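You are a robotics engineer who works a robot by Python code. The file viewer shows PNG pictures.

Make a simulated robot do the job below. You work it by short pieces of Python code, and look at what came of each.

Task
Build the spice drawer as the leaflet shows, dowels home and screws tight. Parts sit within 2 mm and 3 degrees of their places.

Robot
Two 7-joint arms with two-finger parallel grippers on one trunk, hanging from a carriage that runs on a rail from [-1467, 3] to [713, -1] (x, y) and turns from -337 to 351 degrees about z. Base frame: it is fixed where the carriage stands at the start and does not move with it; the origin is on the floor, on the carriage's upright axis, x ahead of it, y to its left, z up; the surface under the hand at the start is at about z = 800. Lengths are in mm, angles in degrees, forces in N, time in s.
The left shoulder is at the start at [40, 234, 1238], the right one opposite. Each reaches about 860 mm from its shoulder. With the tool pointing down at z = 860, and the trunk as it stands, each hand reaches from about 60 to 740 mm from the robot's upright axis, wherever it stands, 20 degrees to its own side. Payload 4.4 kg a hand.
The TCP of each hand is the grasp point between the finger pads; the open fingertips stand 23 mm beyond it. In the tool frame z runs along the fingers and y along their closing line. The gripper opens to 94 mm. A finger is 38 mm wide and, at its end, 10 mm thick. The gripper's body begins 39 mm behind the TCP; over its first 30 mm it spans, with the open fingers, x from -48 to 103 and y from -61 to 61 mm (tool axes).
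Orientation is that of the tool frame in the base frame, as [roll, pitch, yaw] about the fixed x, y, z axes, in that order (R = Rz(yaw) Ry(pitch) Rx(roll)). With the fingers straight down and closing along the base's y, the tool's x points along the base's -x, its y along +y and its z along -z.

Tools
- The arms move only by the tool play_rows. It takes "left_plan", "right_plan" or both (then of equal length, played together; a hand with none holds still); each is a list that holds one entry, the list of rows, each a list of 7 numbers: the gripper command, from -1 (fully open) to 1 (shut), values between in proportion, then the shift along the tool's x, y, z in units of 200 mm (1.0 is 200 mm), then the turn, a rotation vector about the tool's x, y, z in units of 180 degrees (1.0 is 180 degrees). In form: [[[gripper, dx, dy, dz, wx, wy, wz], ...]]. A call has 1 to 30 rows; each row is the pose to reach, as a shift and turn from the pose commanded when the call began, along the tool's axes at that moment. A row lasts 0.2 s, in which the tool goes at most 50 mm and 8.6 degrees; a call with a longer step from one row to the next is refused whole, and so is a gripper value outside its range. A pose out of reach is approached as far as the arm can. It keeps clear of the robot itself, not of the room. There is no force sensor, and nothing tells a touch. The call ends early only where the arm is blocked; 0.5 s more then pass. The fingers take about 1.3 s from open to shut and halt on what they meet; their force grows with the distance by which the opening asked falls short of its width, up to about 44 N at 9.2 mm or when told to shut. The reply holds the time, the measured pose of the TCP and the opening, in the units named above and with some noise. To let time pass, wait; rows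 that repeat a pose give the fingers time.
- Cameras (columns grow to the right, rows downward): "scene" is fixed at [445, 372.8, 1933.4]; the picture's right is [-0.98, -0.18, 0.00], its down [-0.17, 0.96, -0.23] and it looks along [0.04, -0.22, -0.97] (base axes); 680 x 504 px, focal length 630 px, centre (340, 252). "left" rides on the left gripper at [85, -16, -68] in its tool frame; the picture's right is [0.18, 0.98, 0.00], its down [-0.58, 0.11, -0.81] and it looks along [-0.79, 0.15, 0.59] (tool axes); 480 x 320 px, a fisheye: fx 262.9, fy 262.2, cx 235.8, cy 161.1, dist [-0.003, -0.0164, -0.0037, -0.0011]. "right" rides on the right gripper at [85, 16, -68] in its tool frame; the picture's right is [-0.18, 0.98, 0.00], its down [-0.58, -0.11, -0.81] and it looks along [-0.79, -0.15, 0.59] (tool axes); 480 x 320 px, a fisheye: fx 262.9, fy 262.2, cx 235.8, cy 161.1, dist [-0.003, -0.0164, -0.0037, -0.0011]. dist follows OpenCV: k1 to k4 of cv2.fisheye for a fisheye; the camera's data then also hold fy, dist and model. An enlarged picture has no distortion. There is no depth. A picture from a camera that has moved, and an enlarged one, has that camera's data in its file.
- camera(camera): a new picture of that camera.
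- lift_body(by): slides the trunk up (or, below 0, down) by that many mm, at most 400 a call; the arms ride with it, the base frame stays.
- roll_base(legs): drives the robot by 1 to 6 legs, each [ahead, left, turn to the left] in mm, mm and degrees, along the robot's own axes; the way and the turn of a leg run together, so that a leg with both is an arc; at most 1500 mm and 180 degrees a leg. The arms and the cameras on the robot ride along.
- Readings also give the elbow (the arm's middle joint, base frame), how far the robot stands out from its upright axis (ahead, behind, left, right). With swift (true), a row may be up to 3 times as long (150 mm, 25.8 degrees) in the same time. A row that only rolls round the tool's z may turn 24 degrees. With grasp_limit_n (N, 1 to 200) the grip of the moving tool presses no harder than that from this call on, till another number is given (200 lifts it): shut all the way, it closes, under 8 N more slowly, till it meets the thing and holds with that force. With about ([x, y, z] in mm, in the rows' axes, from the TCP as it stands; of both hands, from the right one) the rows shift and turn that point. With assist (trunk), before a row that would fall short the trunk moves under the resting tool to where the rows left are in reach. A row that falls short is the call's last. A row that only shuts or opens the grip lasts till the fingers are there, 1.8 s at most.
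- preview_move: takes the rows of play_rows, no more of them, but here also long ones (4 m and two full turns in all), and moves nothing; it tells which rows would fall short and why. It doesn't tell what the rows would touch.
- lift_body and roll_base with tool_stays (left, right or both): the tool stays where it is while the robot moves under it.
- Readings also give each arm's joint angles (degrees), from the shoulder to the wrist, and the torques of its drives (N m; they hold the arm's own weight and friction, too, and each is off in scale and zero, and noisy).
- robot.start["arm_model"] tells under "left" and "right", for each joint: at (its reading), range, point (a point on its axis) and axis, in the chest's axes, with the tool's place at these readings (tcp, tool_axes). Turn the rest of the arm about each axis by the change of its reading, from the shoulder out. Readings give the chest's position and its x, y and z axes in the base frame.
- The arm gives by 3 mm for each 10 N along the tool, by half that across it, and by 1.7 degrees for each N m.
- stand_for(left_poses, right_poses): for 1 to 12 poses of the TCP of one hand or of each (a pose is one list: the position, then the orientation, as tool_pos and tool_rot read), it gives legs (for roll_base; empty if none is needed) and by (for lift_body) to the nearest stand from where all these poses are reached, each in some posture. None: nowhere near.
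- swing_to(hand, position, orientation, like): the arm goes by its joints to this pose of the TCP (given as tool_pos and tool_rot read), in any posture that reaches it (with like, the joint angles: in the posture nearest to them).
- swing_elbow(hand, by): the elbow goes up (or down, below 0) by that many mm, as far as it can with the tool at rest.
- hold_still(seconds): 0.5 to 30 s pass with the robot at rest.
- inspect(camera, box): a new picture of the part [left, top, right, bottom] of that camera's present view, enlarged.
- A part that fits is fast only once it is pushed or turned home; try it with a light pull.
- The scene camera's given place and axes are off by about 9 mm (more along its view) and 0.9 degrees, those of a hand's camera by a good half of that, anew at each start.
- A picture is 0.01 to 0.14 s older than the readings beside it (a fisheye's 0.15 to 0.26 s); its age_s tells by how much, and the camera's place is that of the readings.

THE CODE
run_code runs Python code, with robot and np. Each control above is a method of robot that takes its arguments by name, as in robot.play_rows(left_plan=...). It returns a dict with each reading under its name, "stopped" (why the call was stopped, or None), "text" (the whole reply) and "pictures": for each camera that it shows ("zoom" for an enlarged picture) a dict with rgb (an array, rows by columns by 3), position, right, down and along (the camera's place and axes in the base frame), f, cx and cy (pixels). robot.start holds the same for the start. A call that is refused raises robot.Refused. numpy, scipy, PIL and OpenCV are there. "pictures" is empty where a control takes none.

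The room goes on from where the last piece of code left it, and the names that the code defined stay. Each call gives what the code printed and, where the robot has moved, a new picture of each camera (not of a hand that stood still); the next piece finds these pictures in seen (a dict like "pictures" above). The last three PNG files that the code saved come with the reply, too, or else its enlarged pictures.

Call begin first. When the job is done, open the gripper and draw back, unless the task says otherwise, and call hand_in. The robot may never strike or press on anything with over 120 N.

Request:
begin()

```text
The code runs in /workdir/runs/start0.
time: 0.0
left_tool_pos: [504.0, 380.7, 1070.9]
left_tool_rot: [-179.9, 0.1, 180.0]
left_opening: 93.9
left_joint angles: [52.4, 55.2, -38.6, 103.0, 73.0, -112.1, 35.0]
left_joint torques: [16.77, 6.98, 7.97, 1.42, 0.22, 0.13, -0.03]
left_elbow: [236.0, 531.8, 1117.6]
right_tool_pos: [621.0, -26.2, 1154.1]
right_tool_rot: [-179.9, 0.0, -180.0]
right_opening: 94.0
right_joint angles: [92.8, 10.6, -80.8, 65.9, -91.4, 100.0, -124.6]
right_joint torques: [21.69, 0.25, 6.56, -0.25, -0.24, 0.1, -0.01]
right_elbow: [413.7, -271.6, 1260.3]
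trunk travel left (down, up): [-375.0, 395.0]
robot x, y, heading: [-0.9, -4.5, -0.2]
stands out: [674.0, 94.0, 614.0, 349.0]
chest position: [0.2, -0.3, 1238.2]
chest axes: [[1.0, 0.0, 0.0], [0.0, 1.0, 0.0], [0.0, 0.0, 1.0]]
at 0 s; pictures: scene, right, left
```

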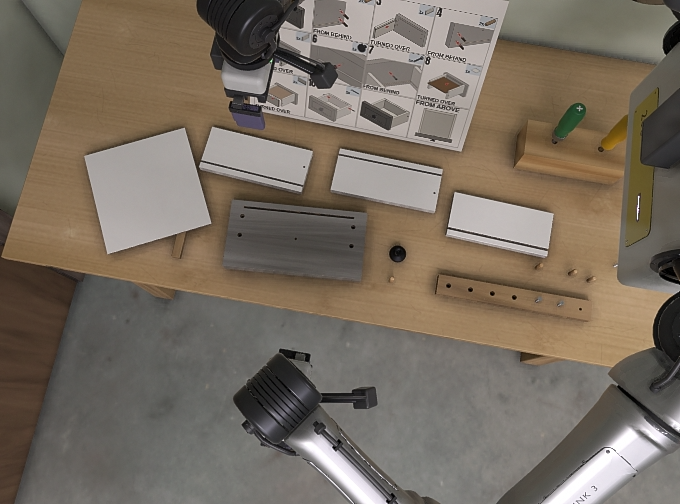

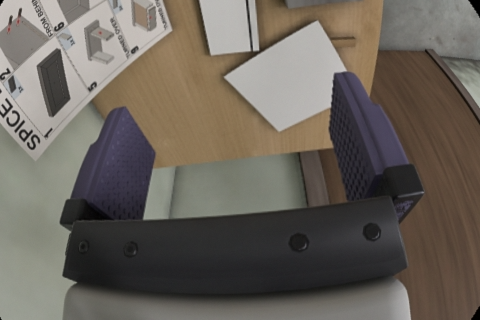

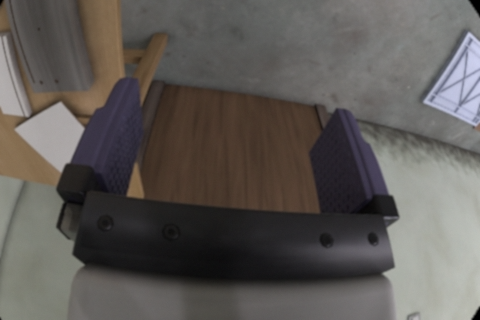

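```python
import json
print(robot.start.keys())
print(robot.start['text'] if 'text' in robot.start else '')
print(robot.start['arm_model'])
for k,v in robot.start['pictures'].items():
    print(k,{a:b for a,b in v.items() if a!='rgb'})
r=robot.inspect(camera='scene',box=[260,0,520,170])
print(r['text'])
print({a:b for a,b in r['pictures']['zoom'].items() if a!='rgb'}, r['pictures']['zoom']['rgb'].shape)
```

```text
dict_keys(['stopped', 'text', 'time', 'left_tool_pos', 'left_tool_rot', 'left_opening', 'left_joint angles', 'left_joint torques', 'left_elbow', 'right_tool_pos', 'right_tool_rot', 'right_opening', 'right_joint angles', 'right_joint torques', 'right_elbow', 'trunk travel left (down, up)', 'robot x, y, heading', 'stands out', 'chest position', 'chest axes', 'pictures', 'arm_model'])
time: 0.0
left_tool_pos: [504.0, 380.7, 1070.9]
left_tool_rot: [-179.9, 0.1, 180.0]
left_opening: 93.9
left_joint angles: [52.4, 55.2, -38.6, 103.0, 73.0, -112.1, 35.0]
left_joint torques: [16.77, 6.98, 7.97, 1.42, 0.22, 0.13, -0.03]
left_elbow: [236.0, 531.8, 1117.6]
right_tool_pos: [621.0, -26.2, 1154.1]
right_tool_rot: [-179.9, 0.0, -180.0]
right_opening: 94.0
right_joint angles: [92.8, 10.6, -80.8, 65.9, -91.4, 100.0, -124.6]
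right_joint torques: [21.69, 0.25, 6.56, -0.25, -0.24, 0.1, -0.01]
right_elbow: [413.7, -271.6, 1260.3]
trunk travel left (down, up): [-375.0, 395.0]
robot x, y, heading: [-0.9, -4.5, -0.2]
stands out: [674.0, 94.0, 614.0, 349.0]
chest position: [0.2, -0.3, 1238.2]
chest axes: [[1.0, 0.0, 0.0], [0.0, 1.0, 0.0], [0.0, 0.0, 1.0]]
{'left': {'at': [52.39, 55.2, -38.6, 102.96, 73.02, -112.13, 35.0], 'range': [[-66.0, 170.0], [-23.0, 147.0], [-147.0, 147.0], [2.0, 144.0], [-164.0, 164.0], [-115.0, 115.0], [-172.0, 172.0]], 'point': [[40.0, 161.4, 0.0], [40.0, 234.4, 0.0], [90.8, 326.6, -39.1], [236.9, 530.7, -120.8], [335.9, 497.9, -90.0], [503.9, 380.4, -6.6], [503.9, 380.4, -61.6]], 'axis': [[0.0, -1.0, 0.0], [0.6102, 0.0, 0.7922], [-0.4521, -0.8212, 0.3483], [0.1276, -0.446, -0.8859], [-0.7588, 0.5312, -0.3768], [-0.5735, -0.8192, 0.0001], [0.0, 0.0001, 1.0]], 'slides': [False, False, False, False, False, False, False], 'tcp': [503.9, 380.3, -168.6], 'tool_axes': [[-1.0, -0.0001, 0.0], [-0.0001, 1.0, -0.0001], [0.0, -0.0001, -1.0]]}, 'right': {'at': [92.81, 10.58, -80.85, 65.92, -91.42, 99.95, -124.56], 'range': [[-66.0, 170.0], [-23.0, 147.0], [-147.0, 147.0], [2.0, 144.0], [-164.0, 164.0], [-115.0, 115.0], [-172.0, 172.0]], 'point': [[40.0, -161.4, 0.0], [40.0, -234.3, 0.0], [150.3, -255.0, 5.4], [413.1, -272.7, 23.3], [497.1, -205.9, 40.5], [620.8, -26.3, 78.8], [620.8, -26.3, 23.8]], 'axis': [[0.0, -1.0, 0.0], [0.049, 0.0, -0.9988], [0.9818, -0.1836, 0.0482], [-0.0775, -0.1563, 0.9847], [0.5587, 0.8112, 0.1728], [-0.8235, 0.5673, 0.0], [0.0, 0.0, -1.0]], 'slides': [False, False, False, False, False, False, False], 'tcp': [620.8, -26.3, -83.2], 'tool_axes': [[-1.0, 0.0, 0.0], [0.0, 1.0, 0.0], [0.0, 0.0, -1.0]]}}
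scene {'position': array([ 445. ,  372.8, 1933.4]), 'right': array([-0.9845, -0.1753,  0.    ]), 'down': array([-0.1708,  0.9588, -0.2269]), 'along': array([ 0.0398, -0.2234, -0.9739]), 'f': 629.6, 'cx': 340.0, 'cy': 252.0, 'age_s': 0.08}
right {'position': array([ 535.6,   -8.7, 1222.9]), 'right': array([0.1837, 0.983 , 0.0028]), 'down': array([ 0.5811, -0.1108,  0.8063]), 'along': array([ 0.7928, -0.1465, -0.5915]), 'f': 262.9, 'cx': 235.8, 'cy': 161.1, 'fy': 262.2, 'dist': array([-0.003 , -0.0164, -0.0037, -0.0011]), 'model': 'fisheye', 'age_s': 0.167}
left {'position': array([ 418.6,  364.1, 1138.8]), 'right': array([-0.1838,  0.983 ,  0.0015]), 'down': array([0.5828, 0.1078, 0.8054]), 'along': array([ 0.7915,  0.1489, -0.5928]), 'f': 262.9, 'cx': 235.8, 'cy': 161.1, 'fy': 262.2, 'dist': array([-0.003 , -0.0164, -0.0037, -0.0011]), 'model': 'fisheye', 'age_s': 0.193}
2.62 times; it has an f, cx and cy of its own
{'position': array([ 445. ,  372.8, 1933.4]), 'right': array([-0.9845, -0.1753,  0.    ]), 'down': array([-0.1708,  0.9588, -0.2269]), 'along': array([ 0.0398, -0.2234, -0.9739]), 'f': 1646.6, 'cx': 209.2, 'cy': 659.1, 'age_s': 0.08} (504, 680, 3)
at 0 s; pictures: 002_zoom.png
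```

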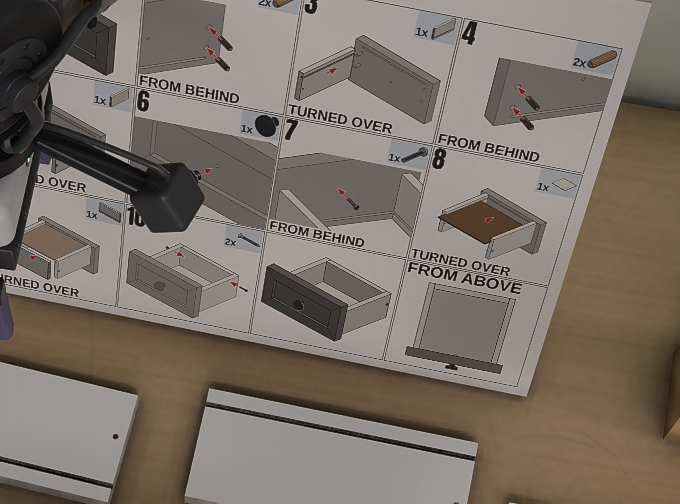

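```python
from scipy.spatial.transform import Rotation as Rot
from PIL import Image
import cv2, time
np.set_printoptions(precision=2,suppress=True,linewidth=150)
S={'last':robot.start}
def save(img,name): Image.fromarray(np.ascontiguousarray(img)).save(name)
def zoom(cam,box,name=None):
    r=robot.inspect(camera=cam,box=[int(b) for b in box]); p=r['pictures']['zoom']
    if name: save(p['rgb'],name)
    return p
z1=zoom('scene',[70,110,240,270],'a.png')
z2=zoom('scene',[200,110,460,300],'b.png')
z3=zoom('scene',[420,90,660,340],'c.png')
```

```text
at 0 s; pictures: a.png, b.png, c.png
```

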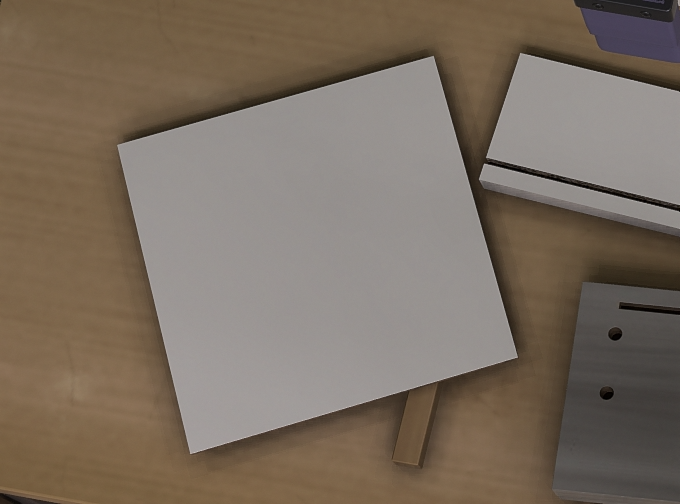

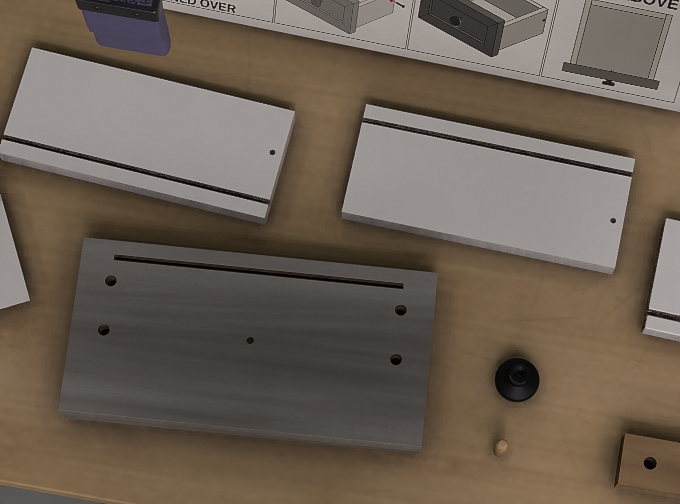

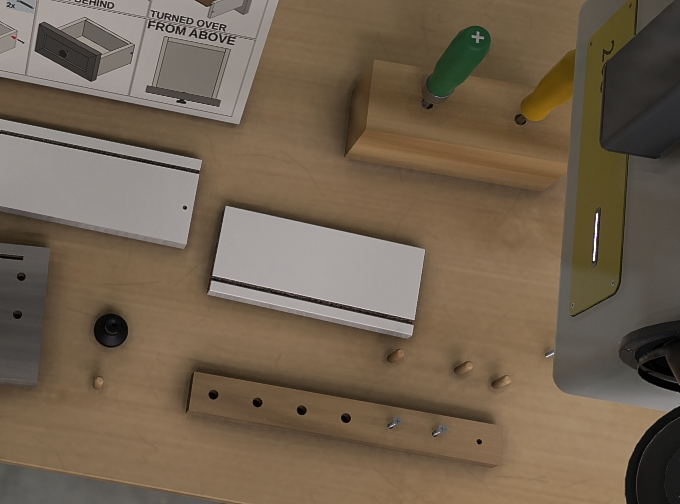

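```python
def Rm(rot): return Rot.from_euler('xyz',rot,degrees=True).as_matrix()
def rpy(R): return Rot.from_matrix(R).as_euler('xyz',degrees=True)
def ray(p,u,v):
    x=(u-p['cx'])/p['f']; y=(v-p['cy'])/p.get('fy',p['f'])
    if p.get('model')=='fisheye':
        td=np.hypot(x,y); k=p['dist']; t=td
        for _ in range(20):
            t=td/(1+k[0]*t**2+k[1]*t**4+k[2]*t**6+k[3]*t**8)
        s=np.sin(t)/max(td,1e-9)
        d=x*s*p['right']+y*s*p['down']+np.cos(t)*p['along']
    else:
        d=x*p['right']+y*p['down']+p['along']
    return d/np.linalg.norm(d)
def onz(p,u,v,z):
    d=ray(p,u,v); o=np.array(p['position']); return o+d*(z-o[2])/d[2]
def proj(p,X):
    d=np.array(X,float)-p['position']; x,y,z=d@p['right'],d@p['down'],d@p['along']
    if p.get('model')=='fisheye':
        r=np.hypot(x,y); t=np.arctan2(r,z); k=p['dist']
        td=t*(1+k[0]*t**2+k[1]*t**4+k[2]*t**6+k[3]*t**8)
        return np.array([p['cx']+p['f']*td*x/max(r,1e-9),p['cy']+p['fy']*td*y/max(r,1e-9)])
    return np.array([p['cx']+p['f']*x/z,p['cy']+p.get('fy',p['f'])*y/z])
def tri(obs):
    A=np.zeros((3,3));b=np.zeros(3)
    for p,u,v in obs:
        d=ray(p,u,v); M=np.eye(3)-np.outer(d,d); A+=M; b+=M@p['position']
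    X=np.linalg.solve(A,b)
    return X,[np.round(proj(p,X)-[u,v],1) for p,u,v in obs]
sc=robot.start['pictures']['scene']
for n,(u,v,z) in dict(tl=(2,258,800),tfr=(680,368,800),tb=(500,38,800),tbl=(80,0,800),leafBR=(461,151,800),f1=(231,200,815),f2=(367,212,815),f3=(361,279,815),f4=(223,267,815),knob=(397,254,810),dow1=(391,279,810),dow2=(539,266,810),d3=(572,272,810),d4=(590,279,810),s1=(539,300,830),s2=(560,304,830),blk=(447,286,815),blk2=(580,309,815),drv=(557,141,840),drv2=(601,149,840),b1=(85,156,810),b2=(185,128,810),b3=(211,224,810),b4=(107,253,810),sA1=(212,127,812),sA2=(313,150,812),sA3=(304,190,812),sA4=(200,166,812),sB1=(340,149,812),sB2=(442,169,812),sB3=(435,211,812),sB4=(331,191,812),bk1=(454,192,812),bk2=(553,213,812),bk3=(547,255,812),bk4=(446,235,812)).items():
    print(n,onz(sc,u,v,z))
```

```text
tl [1103.05  233.28  800.  ]
tfr [-138.96  215.    800.  ]
tb [ 252.47 -377.73  800.  ]
tbl [1105.63 -313.56  800.  ]
leafBR [ 297.5  -123.96  800.  ]
f1 [707.69  54.03 815.  ]
f2 [454.83  32.63 815.  ]
f3 [444.59 158.89 815.  ]
f4 [694.74 180.96 815.  ]
knob [387.51 100.51 810.  ]
dow1 [391.01 148.4  810.  ]
dow2 [129.22  77.32 810.  ]
d3 [ 68.97  77.91 810.  ]
d4 [ 35.62  85.12 810.  ]
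s1 [128.41 143.8  830.  ]
s2 [ 91.16 144.41 830.  ]
blk [289.92 144.38 815.  ]
blk2 [ 50.3  144.02 815.  ]
drv [ 129.58 -157.4   840.  ]
drv2 [  47.71 -155.85  840.  ]
b1 [1000.64   15.68  810.  ]
b2 [826.81 -73.41 810.  ]
b3 [735.36 104.57 810.  ]
b4 [910.69 191.76 810.  ]
sA1 [775.63 -83.7  812.  ]
sA2 [576.26 -71.4  812.  ]
sA3 [578.07  10.07 812.  ]
sA4 [780.44  -2.29 812.  ]
sB1 [526.09 -82.4  812.  ]
sB2 [329.56 -76.48 812.  ]
sB3 [330.85   7.67 812.  ]
sB4 [527.96   3.14 812.  ]
bk1 [301.12 -35.25 812.  ]
bk2 [114.73 -26.88 812.  ]
bk3 [117.55  54.81 812.  ]
bk4 [304.4   49.74 812.  ]
at 0 s; pictures: none, as the robot has not moved
```

```python
CMD={}; GR={'left':-1.0,'right':-1.0}
def meas(h,r=None):
    r=r or S['last']; return np.array(r[h+'_tool_pos'],float),Rm(r[h+'_tool_rot'])
def sync(r=None,hands=('left','right')):
    if r is not None: S['last']=r
    for h in hands: CMD[h]=meas(h)
sync(robot.start)
def g_of(w): return float(np.clip(1-2*w/94.0,-1,1))
def row(h,p,R,g):
    p0,R0=CMD[h]
    d=R0.T@(np.array(p)-p0)/200; w=Rot.from_matrix(R0.T@R).as_rotvec()/np.pi
    return [float(g)]+[float(x) for x in d]+[float(x) for x in w]
def interp(p0,R0,p1,R1,step=40,ang=7.5,n=None):
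    rv=Rot.from_matrix(R0.T@R1).as_rotvec()
    n=n or max(1,int(np.ceil(max(np.linalg.norm(p1-p0)/step,np.degrees(np.linalg.norm(rv))/ang))))
    return [(p0+(p1-p0)*k/n,R0@Rot.from_rotvec(rv*k/n).as_matrix()) for k in range(1,n+1)]
def show(h,r=None):
    r=r or S['last']; p,R=meas(h,r); pc,Rc=CMD[h]
    print(f"{h} t={r['time']} pos={p} rot={np.array(r[h+'_tool_rot'])} open={r[h+'_opening']} err={p-pc} rerr={np.degrees(Rot.from_matrix(R@Rc.T).as_rotvec())} q={np.round(r[h+'_joint angles'])}", ('STOPPED '+str(r['stopped'])) if r['stopped'] else '')
def play(h,poses,g=None,quiet=False,**kw):
    if g is not None: GR[h]=g
    for i in range(0,len(poses),30):
        ch=poses[i:i+30]
        rows=[row(h,p,R,GR[h]) for p,R in ch]
        r=robot.play_rows(**{h+'_plan':[rows]},**kw); S['last']=r
        if r['stopped']:
            print('STOP',r['stopped']); print(r['text']); sync(hands=(h,)); return r
        CMD[h]=(np.array(ch[-1][0],float),ch[-1][1])
    if not quiet: show(h)
    return r
def go(h,p=None,R=None,g=None,step=40,ang=7.5,hold=0,d=None,quiet=False,**kw):
    p0,R0=CMD[h]
    p=p0 if p is None else np.array(p,float)
    if d is not None: p=p+np.array(d,float)
    R=R0 if R is None else R
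    ps=interp(p0,R0,p,R,step,ang); ps+= [ps[-1]]*hold
    return play(h,ps,g,quiet=quiet,**kw)
def grip(h,g,**kw):
    return play(h,[CMD[h]],g,**kw)
def prev(h,p,R):
    p0,R0=CMD[h]; ps=interp(p0,R0,np.array(p,float),R,100,20)
    r=robot.preview_move(**{h+'_plan':[[row(h,a,b,GR[h]) for a,b in ps]]}); print(r['text']); return r
DOWN=Rm([180,0,180])
def Rz(a): return Rot.from_euler('z',a,degrees=True).as_matrix()
def Rx(a): return Rot.from_euler('x',a,degrees=True).as_matrix()
def Ry(a): return Rot.from_euler('y',a,degrees=True).as_matrix()
r=go('right',[600,130,1180])
print(r['text'])
```

```text
right t=1.4 pos=[ 600.2  128.2 1181. ] rot=[-179.8   -0.1 -180. ] open=94.0 err=[ 0.2 -1.8  1. ] rerr=[-0.1  0.1  0. ] q=[  97.  -14.  -81.   42.  -91.  100. -124.] 
time: 1.4
left_tool_pos: [504.5, 380.1, 1071.4]
left_tool_rot: [-179.9, 0.1, 180.0]
left_opening: 93.9
left_joint angles: [52.4, 55.2, -38.6, 103.0, 73.0, -112.1, 35.0]
left_joint torques: [16.66, 7.36, 7.78, 1.64, 0.19, 0.07, -0.03]
left_elbow: [236.0, 531.8, 1117.6]
right_tool_pos: [600.2, 128.2, 1181.0]
right_tool_rot: [-179.8, -0.1, -180.0]
right_opening: 94.0
right_joint angles: [97.0, -13.5, -81.1, 41.6, -90.9, 100.0, -124.5]
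right_joint torques: [21.25, 1.19, 4.75, -0.26, -0.28, 0.06, -0.06]
right_elbow: [394.6, -114.3, 1287.8]
right joints allow a turn about the tool's z of: [290.0, -40.0]
trunk travel left (down, up): [-375.0, 395.0]
robot x, y, heading: [-0.9, -4.5, -0.2]
stands out: [655.0, 94.0, 614.0, 304.0]
chest position: [0.3, -0.7, 1238.2]
chest axes: [[1.0, -0.0002, 0.0001], [0.0002, 1.0, -0.0004], [-0.0001, 0.0004, 1.0]]
at 1 s; pictures: scene, right
```

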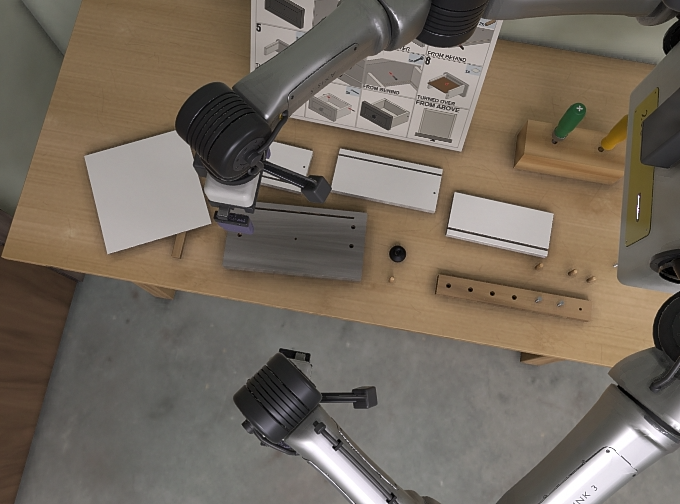

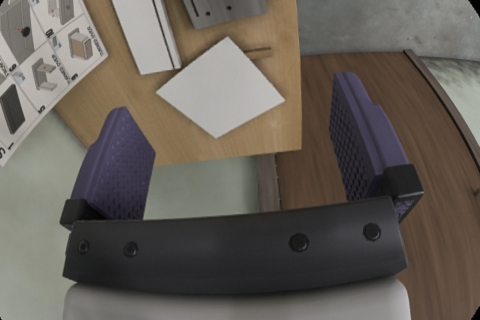

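```python
r=robot.lift_body(by=60); sync(r); print(r['stopped'])
r=robot.roll_base(legs=[[-550,0,0]]); sync(r); print(r['text'])
```

```text
None
time: 6.0
left_tool_pos: [-50.8, 379.0, 1129.6]
left_tool_rot: [-179.9, 0.1, 179.7]
left_opening: 93.9
left_joint angles: [52.2, 55.2, -38.5, 103.0, 72.8, -112.1, 34.9]
left_joint torques: [17.15, 6.65, 7.94, 1.25, 0.24, 0.04, -0.1]
left_elbow: [-317.1, 530.8, 1179.4]
right_tool_pos: [47.1, 127.5, 1240.7]
right_tool_rot: [180.0, 0.1, 179.7]
right_opening: 94.0
right_joint angles: [96.6, -13.3, -80.4, 42.0, -91.7, 100.2, -124.3]
right_joint torques: [20.97, 0.71, 4.75, -0.53, -0.18, 0.13, -0.08]
right_elbow: [-163.7, -119.8, 1347.8]
trunk travel left (down, up): [-437.0, 333.0]
robot x, y, heading: [-555.4, 0.9, 0.0]
stands out: [655.0, 94.0, 614.0, 303.0]
chest position: [-554.9, 1.3, 1300.6]
chest axes: [[1.0, -0.0044, 0.0006], [0.0044, 1.0, 0.0], [-0.0006, 0.0, 1.0]]
at 6 s; pictures: scene, right, left
```

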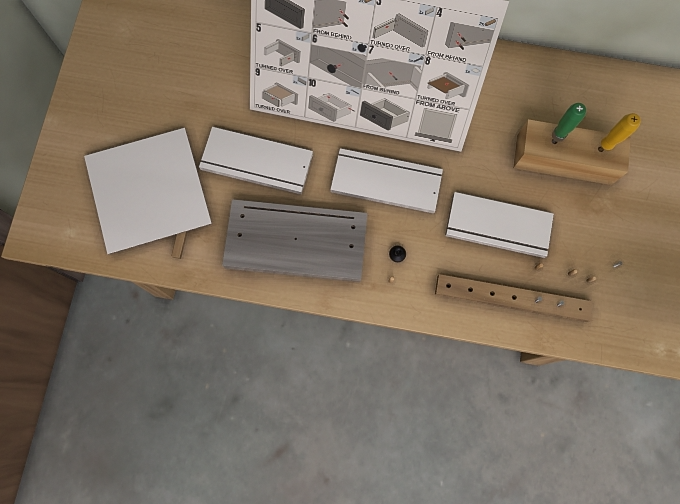

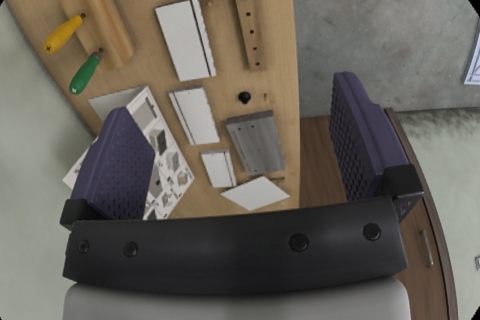

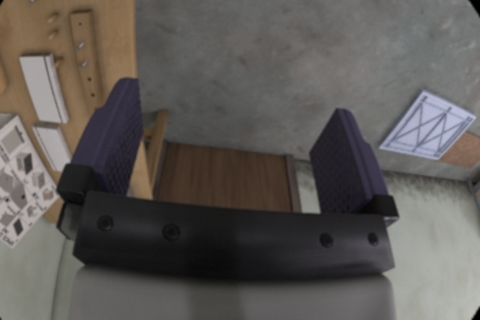

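```python
sc0=seen['scene']
zoom('scene',[245,0,375,75],'a.png');zoom('scene',[365,0,505,90],'b.png');zoom('scene',[245,45,375,135],'c.png')
```

```text
at 6 s; pictures: a.png, b.png, c.png
```

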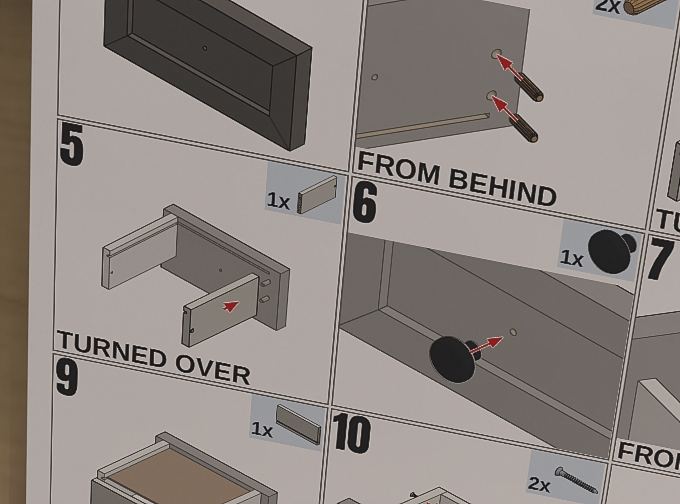

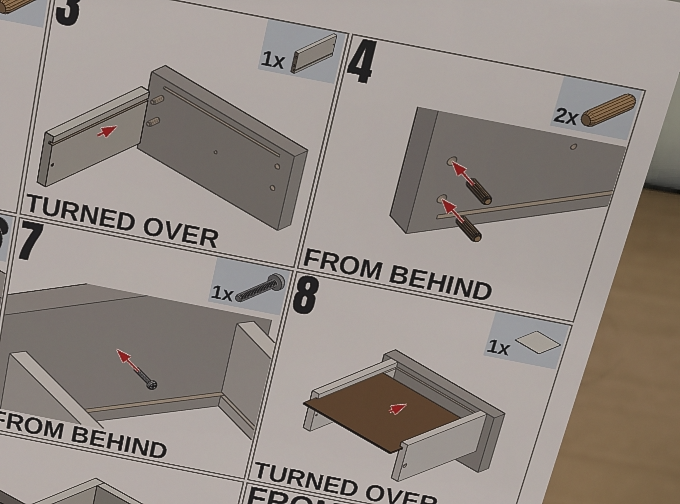

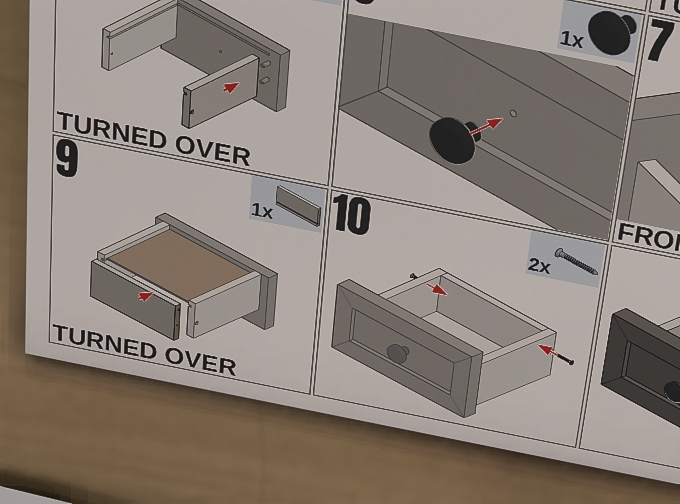

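```python
zoom('scene',[350,55,480,155],'a.png');zoom('scene',[515,240,635,330],'b.png');zoom('scene',[510,90,650,195],'c.png')
```

```text
at 6 s; pictures: a.png, b.png, c.png
```

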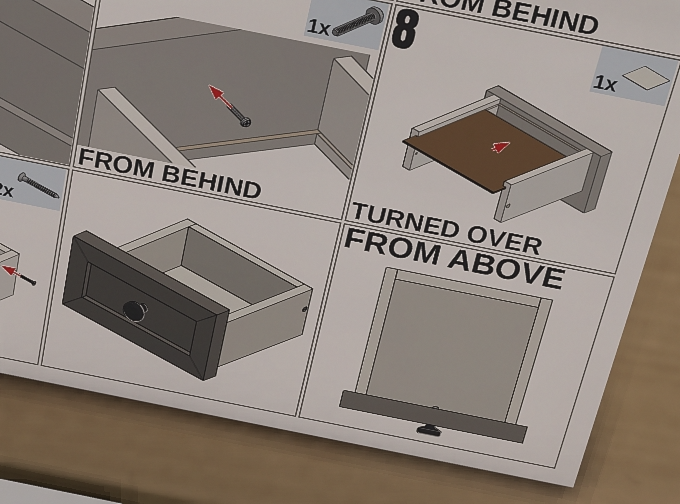

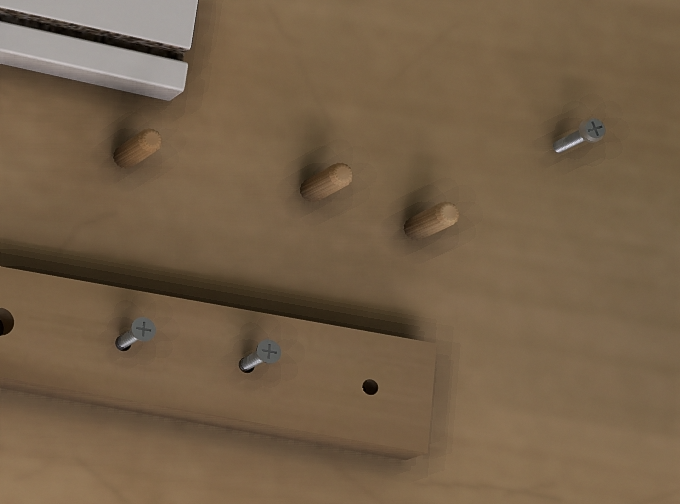

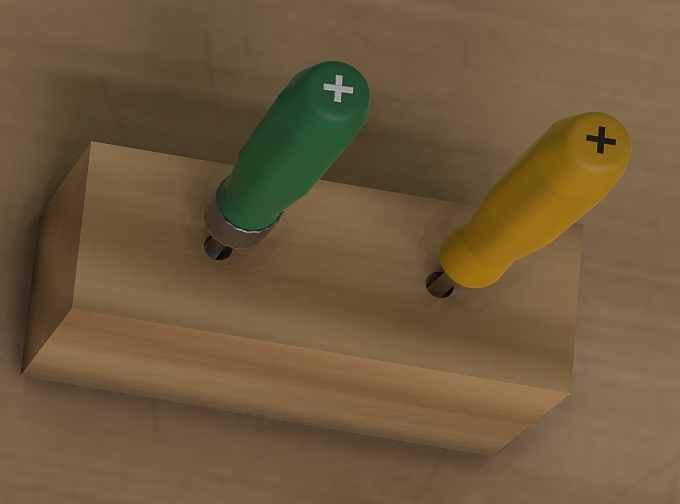

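```python
AM=robot.start['arm_model']
def fk(h,q,full=False):
    m=AM[h]; T=np.eye(4); pts=[];axs=[]
    for i in range(7):
        a=np.array(m['axis'][i],float);a/=np.linalg.norm(a); c=np.array(m['point'][i],float)
        pts.append(T[:3,:3]@c+T[:3,3]); axs.append(T[:3,:3]@a)
        Ri=Rot.from_rotvec(a*np.radians(q[i]-m['at'][i])).as_matrix()
        Ti=np.eye(4);Ti[:3,:3]=Ri;Ti[:3,3]=c-Ri@c; T=T@Ti
    p=T[:3,:3]@np.array(m['tcp'])+T[:3,3]; R=T[:3,:3]@np.array(m['tool_axes']).T
    return (p,R,np.array(pts),np.array(axs)) if full else (p,R)
def chest(r=None):
    r=r or S['last']; return np.array(r['chest position']),np.array(r['chest axes']).T
for h in ('left','right'):
    c,Rc=chest(); p,R=fk(h,S['last'][h+'_joint angles']); print(c+Rc@p,rpy(Rc@R),S['last'][h+'_tool_pos'])
from scipy.optimize import least_squares
def ik(h,p,R,q0,c=None,Rc=None,w=0.02):
    if c is None: c,Rc=chest()
    pl=Rc.T@(np.array(p)-c); Rl=Rc.T@R; rg=np.array(AM[h]['range'])
    q=np.clip(np.array(q0,float),rg[:,0]+1,rg[:,1]-1)
    for it in range(80):
        pp,RR,pts,axs=fk(h,q,True)
        e=np.r_[pl-pp,200*Rot.from_matrix(Rl@RR.T).as_rotvec()]
        if np.linalg.norm(e)<0.2: break
        J=np.r_[np.cross(axs,pp-pts).T,200*axs.T]
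        dq=np.degrees(J.T@np.linalg.solve(J@J.T+100*np.eye(6),e)); m=np.abs(dq).max()
        if m>15: dq*=15/m
        q=np.clip(q+dq,rg[:,0]+1,rg[:,1]-1)
    return q,np.linalg.norm(e)
def iks(h,p,R,c=None,Rc=None,n=30,seed=0):
    rng=np.random.default_rng(seed); rg=np.array(AM[h]['range']); out=[]
    if c is None: c,Rc=chest()
    for k in range(n):
        q,e=ik(h,p,R,rg[:,0]+rng.random(7)*(rg[:,1]-rg[:,0]),c,Rc)
        if e<1:
            marg=np.minimum(q-rg[:,0],rg[:,1]-q); el=c+Rc@fk(h,q,True)[2][3]
            out.append((marg.min(),q,el))
    out.sort(key=lambda t:-t[0]); return out
CAMT={'left':(np.array([85,-16,-68.]),),'right':(np.array([85,16,-68.]),)}
for h in ('left','right'):
    pc=robot.start['pictures'][h]; p,R=meas(h,robot.start)
    print(h,R.T@(pc['position']-p),R.T@pc['right'],R.T@pc['down'],R.T@pc['along'])
    pc=seen[h]; p,R=meas(h)
    print(h,R.T@(pc['position']-p),np.round(R.T@pc['right'],4).tolist(),np.round(R.T@pc['down'],4).tolist(),np.round(R.T@pc['along'],4).tolist())
r=robot.camera(camera='right'); print(r.keys()); print(r['text'])
zoom('right',[20,0,160,110],'a.png')
```

```text
[ -49.31  379.8  1131.38] [179.9    0.09 179.74] [-50.8, 379.0, 1129.6]
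[  46.58  127.58 1241.8 ] [-179.96    0.03  179.74] [47.1, 127.5, 1240.7]
left [ 85.28 -16.72 -68.02] [ 0.18  0.98 -0.  ] [-0.58  0.11 -0.8 ] [-0.79  0.15  0.59]
left [ 84.79 -16.57 -69.42] [0.185, 0.9827, -0.0015] [-0.5823, 0.1084, -0.8057] [-0.7915, 0.15, 0.5924]
right [ 85.4   17.38 -68.83] [-0.18  0.98 -0.  ] [-0.58 -0.11 -0.81] [-0.79 -0.15  0.59]
right [ 85.87  16.55 -68.85] [-0.1837, 0.983, 0.0005] [-0.582, -0.1083, -0.8059] [-0.7923, -0.1481, 0.592]
dict_keys(['stopped', 'text', 'taken', 'pictures'])
taken
at 6 s; pictures: a.png
```

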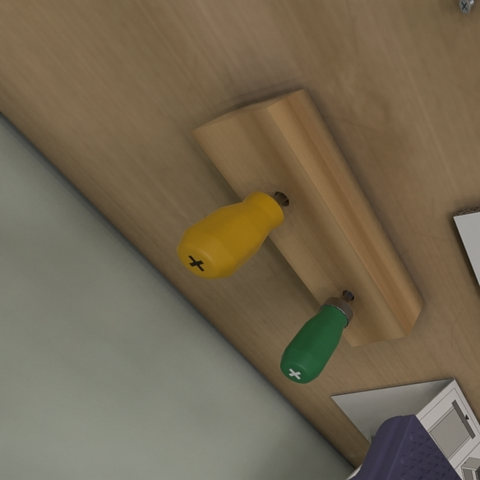

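```python
for i in range(6):
    r=robot.hold_still(seconds=0.5)
    c=robot.camera(camera='right')['pictures']['right']
    print(r['right_tool_pos'],r['right_tool_rot'],r['right_joint angles'],r['right_joint torques'],c['position'],c['along'].tolist(),r['chest position'],list(r['pictures'].keys()))
S['last']=r
z=zoom('right',[200,100,280,180]); print({a:(b.tolist() if hasattr(b,'tolist') else b) for a,b in z.items() if a!='rgb'},z['rgb'].shape)
z=zoom('right',[200,120,280,173]); print({a:(b.tolist() if hasattr(b,'tolist') else b) for a,b in z.items() if a!='rgb'},z['rgb'].shape)
```

```text
[45.6, 128.1, 1240.4] [180.0, 0.0, 179.8] [96.6, -13.4, -80.4, 42.0, -91.7, 100.2, -124.3] [20.96, 1.06, 4.7, -0.51, -0.23, 0.1, -0.03] [ -40.   142.9 1310.4] [0.7912, -0.1513, -0.5926] [-556.5, 0.6, 1298.8] []
[45.5, 128.2, 1240.3] [180.0, 0.0, 179.8] [96.6, -13.4, -80.4, 42.0, -91.7, 100.2, -124.3] [20.77, 1.43, 4.64, -0.7, -0.24, 0.09, -0.07] [ -40.1  142.9 1310.4] [0.7912, -0.1513, -0.5926] [-556.6, 0.7, 1298.8] []
[45.5, 128.1, 1240.4] [180.0, 0.0, 179.8] [96.6, -13.4, -80.4, 42.0, -91.7, 100.2, -124.3] [20.92, 1.22, 4.43, -0.35, -0.25, 0.09, -0.03] [ -40.1  142.9 1310.4] [0.7912, -0.1513, -0.5926] [-556.6, 0.7, 1298.8] []
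[45.6, 128.1, 1240.4] [180.0, 0.0, 179.8] [96.6, -13.4, -80.4, 42.0, -91.7, 100.2, -124.3] [21.05, 1.53, 4.85, -0.45, -0.22, 0.07, -0.06] [ -40.1  142.9 1310.4] [0.7912, -0.1513, -0.5926] [-556.6, 0.7, 1298.8] []
[45.6, 128.1, 1240.4] [180.0, 0.0, 179.8] [96.6, -13.4, -80.4, 42.0, -91.7, 100.2, -124.3] [20.89, 1.45, 4.42, -0.37, -0.24, 0.08, -0.05] [ -40.1  142.9 1310.4] [0.7912, -0.1513, -0.5926] [-556.6, 0.7, 1298.8] []
[45.6, 128.1, 1240.4] [180.0, 0.0, 179.8] [96.6, -13.4, -80.4, 42.0, -91.7, 100.2, -124.3] [20.88, 1.59, 4.71, -0.64, -0.25, 0.08, -0.06] [ -40.1  142.9 1310.4] [0.7912, -0.1513, -0.5926] [-556.6, 0.7, 1298.8] []
{'position': [-40.1, 142.9, 1310.4], 'right': [0.1877, 0.9822, -0.0002], 'down': [0.5821, -0.111, 0.8055], 'along': [0.7912, -0.1513, -0.5926], 'f': 1532.7, 'cx': 214.4, 'cy': 367.6, 'age_s': 0.167} (480, 480, 3)
{'position': [-40.1, 142.9, 1310.4], 'right': [0.1877, 0.9822, -0.0002], 'down': [0.5821, -0.111, 0.8055], 'along': [0.7912, -0.1513, -0.5926], 'f': 1550.1, 'cx': 214.2, 'cy': 327.9, 'age_s': 0.167} (480, 480, 3)
at 9 s; pictures: scene, 031_zoom.png, 032_zoom.png
```

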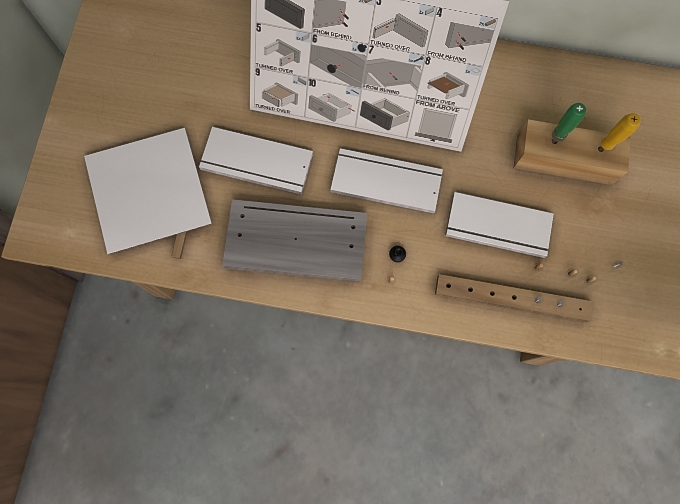

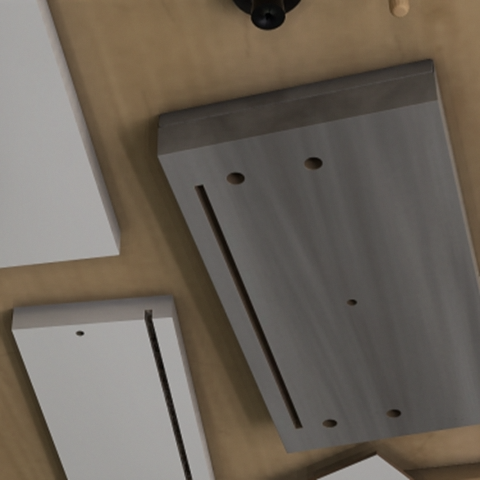

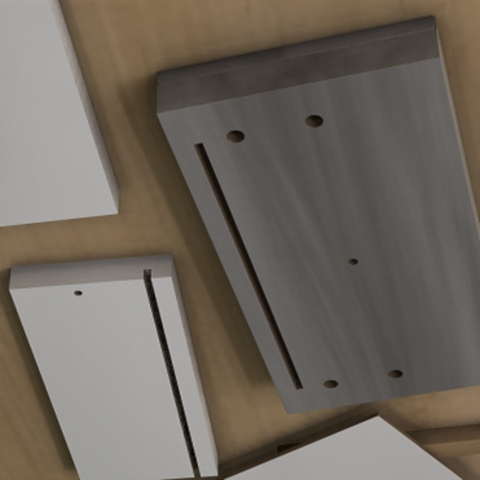

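```python
def settle(t=1.0,hands=('left','right')):
    r=robot.hold_still(seconds=t); sync(r,hands); return r
sync()
go('right',[0,-30,1240],Rz(-90)@DOWN)
r=robot.roll_base(legs=[[480,0,0]]); print(r['stopped']); settle(1.5)
go('right',[480,-30,1190],Rz(-90)@DOWN,hold=2)
```

```text
right t=11.9 pos=[  -1.4  -30.  1239.9] rot=[-179.9    0.    90.1] open=94.0 err=[-1.4  0.  -0.1] rerr=[-0.   0.1  0.1] q=[ 95.  17. -81.  84. -86. 101. -22.] 
None
right t=17.4 pos=[ 479.8  -29.5 1189.9] rot=[-179.9    0.    90. ] open=94.0 err=[-0.2  0.5 -0.1] rerr=[ 0.   0.1 -0. ] q=[ 91.  17. -84.  85. -89.  97. -22.]
at 17 s; pictures: scene, right, left
```

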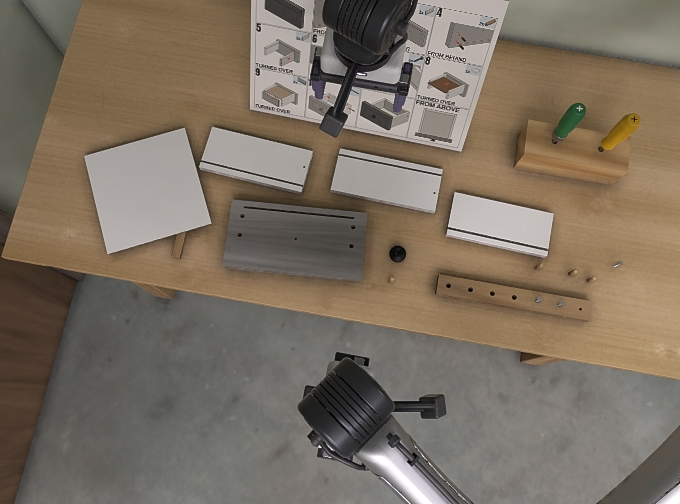

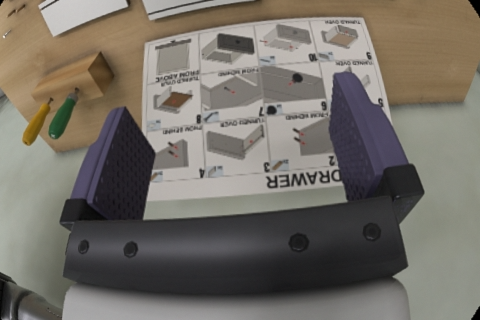

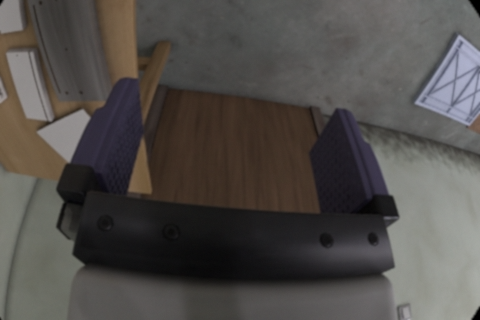

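```python
go('right',[590,-80,1190],hold=2)
def zr(cam,box):
    return zoom(cam,box)['rgb'][::-1,::-1]
c=robot.camera(camera='right')['pictures']['right']
save(zr('right',[150,10,330,190]),'a.png')
save(zr('right',[235,85,325,175]),'b.png')
save(zr('right',[230,5,320,95]),'c.png')
```

```text
right t=18.8 pos=[ 591.9  -81.2 1187.8] rot=[-179.8    0.    90. ] open=94.0 err=[ 1.9 -1.2 -2.2] rerr=[-0.   0.2 -0. ] q=[ 92.  11. -85.  55. -92.  96. -47.]
at 19 s; pictures: scene, right, a.png, b.png, c.png
```

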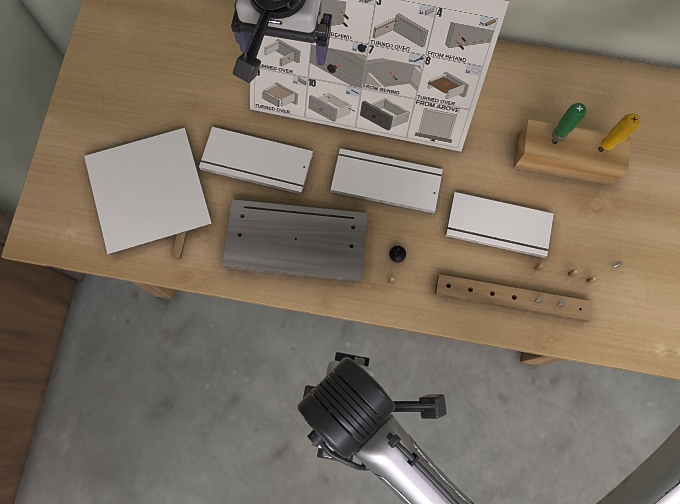

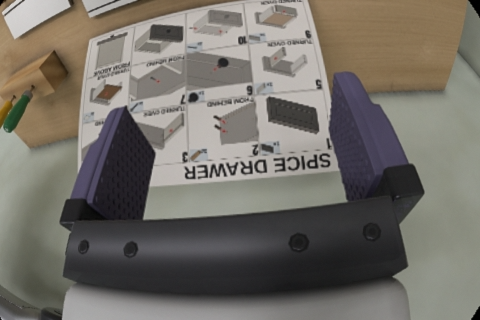

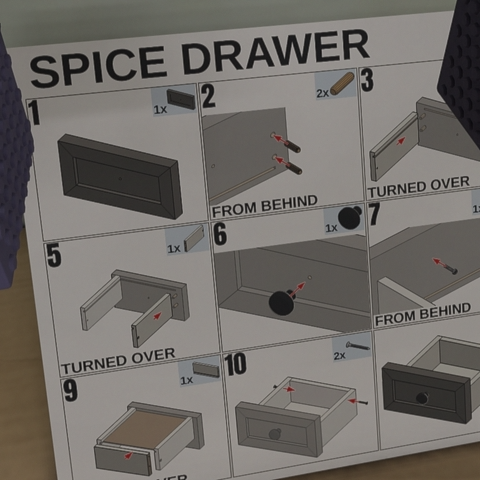

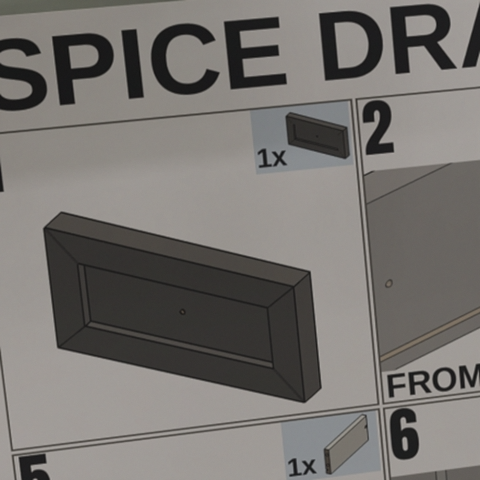

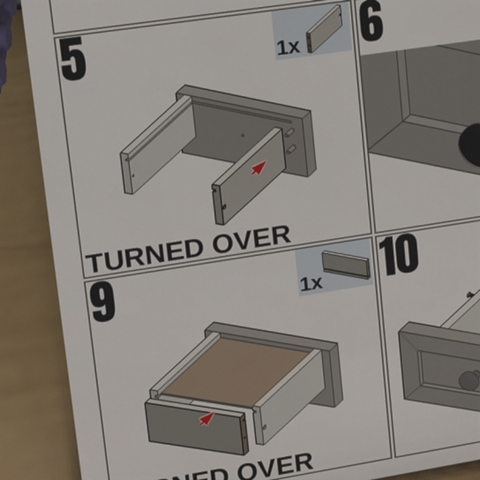

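```python
CAL={'left':np.zeros(6),'right':np.zeros(6),'scene':np.zeros(6)}
def fixc(p,cam,d=None):
    d=CAL[cam] if d is None else d
    Rn=np.c_[p['right'],p['down'],p['along']]; u,_,vt=np.linalg.svd(Rn); Rn=u@vt
    R=Rn@Rot.from_rotvec(np.radians(d[3:])).as_matrix()
    q=dict(p); q['position']=np.array(p['position'])+Rn@d[:3]; q['right'],q['down'],q['along']=R.T
    q['raw']={k:v for k,v in p.items() if k not in('rgb','raw')}; q['cam']=cam
    return q
def pic(cam): return fixc(robot.camera(camera=cam)['pictures'][cam],cam)
def zm(cam,box): return fixc(zoom(cam,box),cam)
def zat(cam,X,half=40,full=None):
    full=full or pic(cam); H,W=full['rgb'].shape[:2]
    u,v=proj(full,X); hv=half if cam!='scene' else int(half*504/680)
    u=int(np.clip(round(u),half,W-half)); v=int(np.clip(round(v),hv,H-hv))
    return zm(cam,[u-half,v-hv,u+half,v+hv])
def projN(p,X):
    d=X-p['position']; x,y,z=d@p['right'],d@p['down'],d@p['along']
    if p.get('model')=='fisheye':
        r=np.maximum(np.hypot(x,y),1e-9); t=np.arctan2(r,z); k=p['dist']
        td=t*(1+k[0]*t**2+k[1]*t**4+k[2]*t**6+k[3]*t**8)
        return np.stack([p['cx']+p['f']*td*x/r,p['cy']+p['fy']*td*y/r],-1)
    return np.stack([p['cx']+p['f']*x/z,p['cy']+p.get('fy',p['f'])*y/z],-1)
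PXO=0.5
def ortho(p,O,ex,ey,w,h,res):
    a=np.arange(-w/2,w/2+1e-6,res); b=np.arange(-h/2,h/2+1e-6,res)
    X=np.array(O,float)+a[None,:,None]*np.array(ex,float)+b[:,None,None]*np.array(ey,float)
    uv=(projN(p,X)-PXO).astype(np.float32)
    return cv2.remap(np.ascontiguousarray(p['rgb']),uv[...,0],uv[...,1],cv2.INTER_CUBIC),a,b
def samp(p,X,gray=True):
    uv=(projN(p,X)-PXO).astype(np.float32); sh=uv.shape[:-1]; uv=uv.reshape(-1,1,2) if uv.ndim!=3 else uv
    im=p['rgb'].astype(np.float32)
    out=cv2.remap(im,uv[...,0],uv[...,1],cv2.INTER_LINEAR).reshape(sh+(3,))
    return out.mean(-1) if gray else out
def findhole(p,X,rad,ex=(1,0,0),ey=(0,1,0),search=7,res=0.1):
    ex=np.array(ex,float);ey=np.array(ey,float); w=2*(search+rad+1.5)
    im,a,b=ortho(p,X,ex,ey,w,w,res); f=np.log(cv2.GaussianBlur(im.astype(np.float32),(0,0),1.2)+15)
    gx=cv2.Sobel(f,cv2.CV_32F,1,0); gy=cv2.Sobel(f,cv2.CV_32F,0,1)
    n=int((rad+1)/res); yy,xx=np.mgrid[-n:n+1,-n:n+1]*res; rr=np.hypot(xx,yy)+1e-9
    mag=np.sqrt((gx**2+gy**2).sum(-1))+1e-6; sc_=np.minimum(mag,0.25)/mag
    gxs=gx.sum(-1)*sc_; gys=gy.sum(-1)*sc_
    best=None
    for r_ in np.arange(rad-0.5,rad+0.51,0.1):
        k=np.exp(-(rr-r_)**2/(2*0.12**2)); k/=k.sum()
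        s=cv2.filter2D(gxs,-1,(k*xx/rr).astype(np.float32))+cv2.filter2D(gys,-1,(k*yy/rr).astype(np.float32))
        s[:n]=0;s[-n:]=0;s[:,:n]=0;s[:,-n:]=0
        i,j=np.unravel_index(np.argmax(s),s.shape)
        if best is None or s[i,j]>best[0]:
            dj=0.5*(s[i,j-1]-s[i,j+1])/(s[i,j-1]-2*s[i,j]+s[i,j+1]-1e-9); di=0.5*(s[i-1,j]-s[i+1,j])/(s[i-1,j]-2*s[i,j]+s[i+1,j]-1e-9)
            best=(s[i,j],i+di,j+dj,r_)
    sco,i,j,r_=best; Y=np.array(X,float)+ex*(a[0]+j*res)+ey*(b[0]+i*res)
    vis=im.copy(); cv2.circle(vis,(int(round(j)),int(round(i))),int(round(r_/res)),(255,0,0),1)
    return Y,sco,r_,cv2.resize(vis,(110,110),interpolation=cv2.INTER_AREA)
def montage(ims,name,cols=6):
    h=max(i.shape[0] for i in ims); w=max(i.shape[1] for i in ims); rows=(len(ims)+cols-1)//cols
    M=np.zeros((rows*h,min(cols,len(ims))*w,3),np.uint8)
    for k,i in enumerate(ims): M[k//cols*h:k//cols*h+i.shape[0],k%cols*w:k%cols*w+i.shape[1]]=i
    save(M,name)
def camtool(h):
    s=1 if h=='right' else -1
    Rc=np.array([[-0.1837*s,0.983,0],[-0.582,-0.1087*s,-0.8059],[-0.7922,-0.148*s,0.592]]).T
    u,_,vt=np.linalg.svd(Rc); return np.array([85,16*s,-68.]),u@vt
def lookpose(h,X,yaw,tilt,dist,v=95):
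    R=Rz(yaw)@Ry(tilt)@DOWN; t,Rc=camtool(h); a=(v-161)/262.
    d=R@Rc@np.array([0,np.sin(a),np.cos(a)])
    return np.array(X,float)-d*dist-R@t,R
def rest(h=None,t=0.6):
    r=robot.hold_still(seconds=t); S['last']=r
    if h: show(h)
    return r
rest('right',1.0)
go('right',[560,60,1120])
p,R=lookpose('right',[575,105,820],-90,25,260); print(p)
go('right',p,R); rest('right')
```

```text
right t=19.8 pos=[ 591.9  -81.1 1187.6] rot=[-179.9    0.    90. ] open=94.0 err=[ 1.9 -1.1 -2.4] rerr=[ 0.   0.1 -0. ] q=[ 92.  11. -85.  55. -92.  96. -46.] 
right t=21.0 pos=[ 562.6   62.2 1118.3] rot=[-179.8    0.1   89.8] open=94.0 err=[ 2.6  2.2 -1.7] rerr=[-0.1  0.2 -0.2] q=[ 87.  -5. -87.  46. -94.  90. -39.] 
[589.23 118.23 973.25]
right t=22.5 pos=[583.3 113.  990.1] rot=[-179.8  -22.5   89.9] open=94.0 err=[-5.93 -5.23 16.85] rerr=[-2.5   0.19 -0.02] q=[ 74. -19. -79.  11. -88.  68. -66.] 
right t=23.1 pos=[583.2 112.6 990.1] rot=[-179.8  -22.4   90. ] open=94.0 err=[-6.03 -5.63 16.85] rerr=[-2.6   0.18  0.08] q=[ 74. -20. -79.  11. -88.  68. -66.]
at 23 s; pictures: scene, right
```

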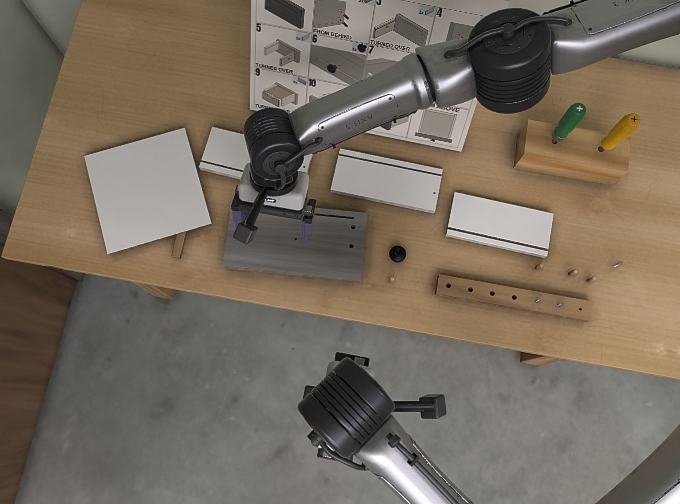

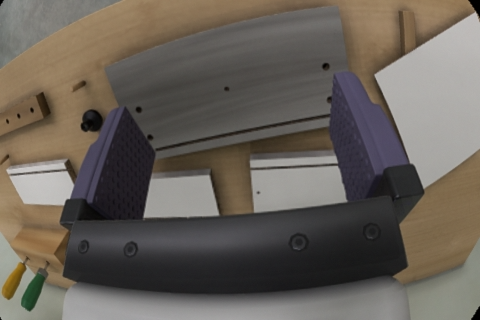

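```python
print(S['last']['text'])
r=go('right',[500,60,1080],Rz(-90)@DOWN); print(r['text'])
rest('right')
```

```text
time: 23.1
left_tool_pos: [430.5, 376.3, 1128.6]
left_tool_rot: [-180.0, 0.0, 179.7]
left_opening: 93.9
left_joint angles: [52.1, 55.2, -38.5, 103.0, 72.8, -112.0, 34.9]
left_joint torques: [16.5, 7.38, 7.72, 1.35, 0.16, 0.1, -0.04]
left_elbow: [164.3, 528.1, 1178.0]
right_tool_pos: [583.2, 112.6, 990.1]
right_tool_rot: [-179.8, -22.4, 90.0]
right_opening: 94.0
right_joint angles: [74.4, -19.5, -78.9, 10.7, -88.0, 68.3, -65.7]
right_joint torques: [21.25, -2.62, 1.33, 1.21, -0.01, -0.03, -0.07]
right_elbow: [295.7, -85.9, 1213.7]
trunk travel left (down, up): [-439.0, 331.0]
robot x, y, heading: [-75.1, 1.1, -0.3]
stands out: [720.0, 94.0, 614.0, 308.0]
chest position: [-74.6, 0.0, 1301.1]
chest axes: [[1.0, -0.006, 0.0], [0.006, 1.0, 0.0], [0.0, 0.0, 1.0]]
right t=24.9 pos=[ 497.3   58.9 1097.7] rot=[179.8   2.5  89.8] open=94.0 err=[-2.7 -1.1 17.7] rerr=[-2.5 -0.2 -0.2] q=[ 85.   2. -90.  68. -96.  90. -24.] 
time: 24.9
left_tool_pos: [430.5, 376.6, 1128.7]
left_tool_rot: [-180.0, 0.0, 179.7]
left_opening: 93.9
left_joint angles: [51.8, 55.2, -38.6, 102.9, 72.6, -111.7, 34.9]
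left_joint torques: [17.47, 7.02, 7.64, 1.41, 0.17, 0.07, -0.06]
left_elbow: [162.3, 530.1, 1176.7]
right_tool_pos: [497.3, 58.9, 1097.7]
right_tool_rot: [179.8, 2.5, 89.8]
right_opening: 94.0
right_joint angles: [85.1, 2.0, -89.8, 68.5, -95.7, 90.5, -23.6]
right_joint torques: [20.69, -0.69, 7.02, -0.41, -0.25, 0.17, -0.05]
right_elbow: [336.0, -220.2, 1266.6]
right joints allow a turn about the tool's z of: [200.0, -140.0]
trunk travel left (down, up): [-439.0, 331.0]
robot x, y, heading: [-75.1, 1.1, -0.3]
stands out: [634.0, 94.0, 614.0, 297.0]
chest position: [-75.5, -0.4, 1302.8]
chest axes: [[1.0, -0.006, 0.0], [0.006, 1.0, 0.0002], [0.0, -0.0002, 1.0]]
right t=25.5 pos=[ 497.2   58.8 1097.7] rot=[179.9   2.5  89.8] open=94.0 err=[-2.8 -1.2 17.7] rerr=[-2.5 -0.1 -0.2] q=[ 85.   2. -90.  68. -96.  90. -24.]
at 26 s; pictures: scene, right
```

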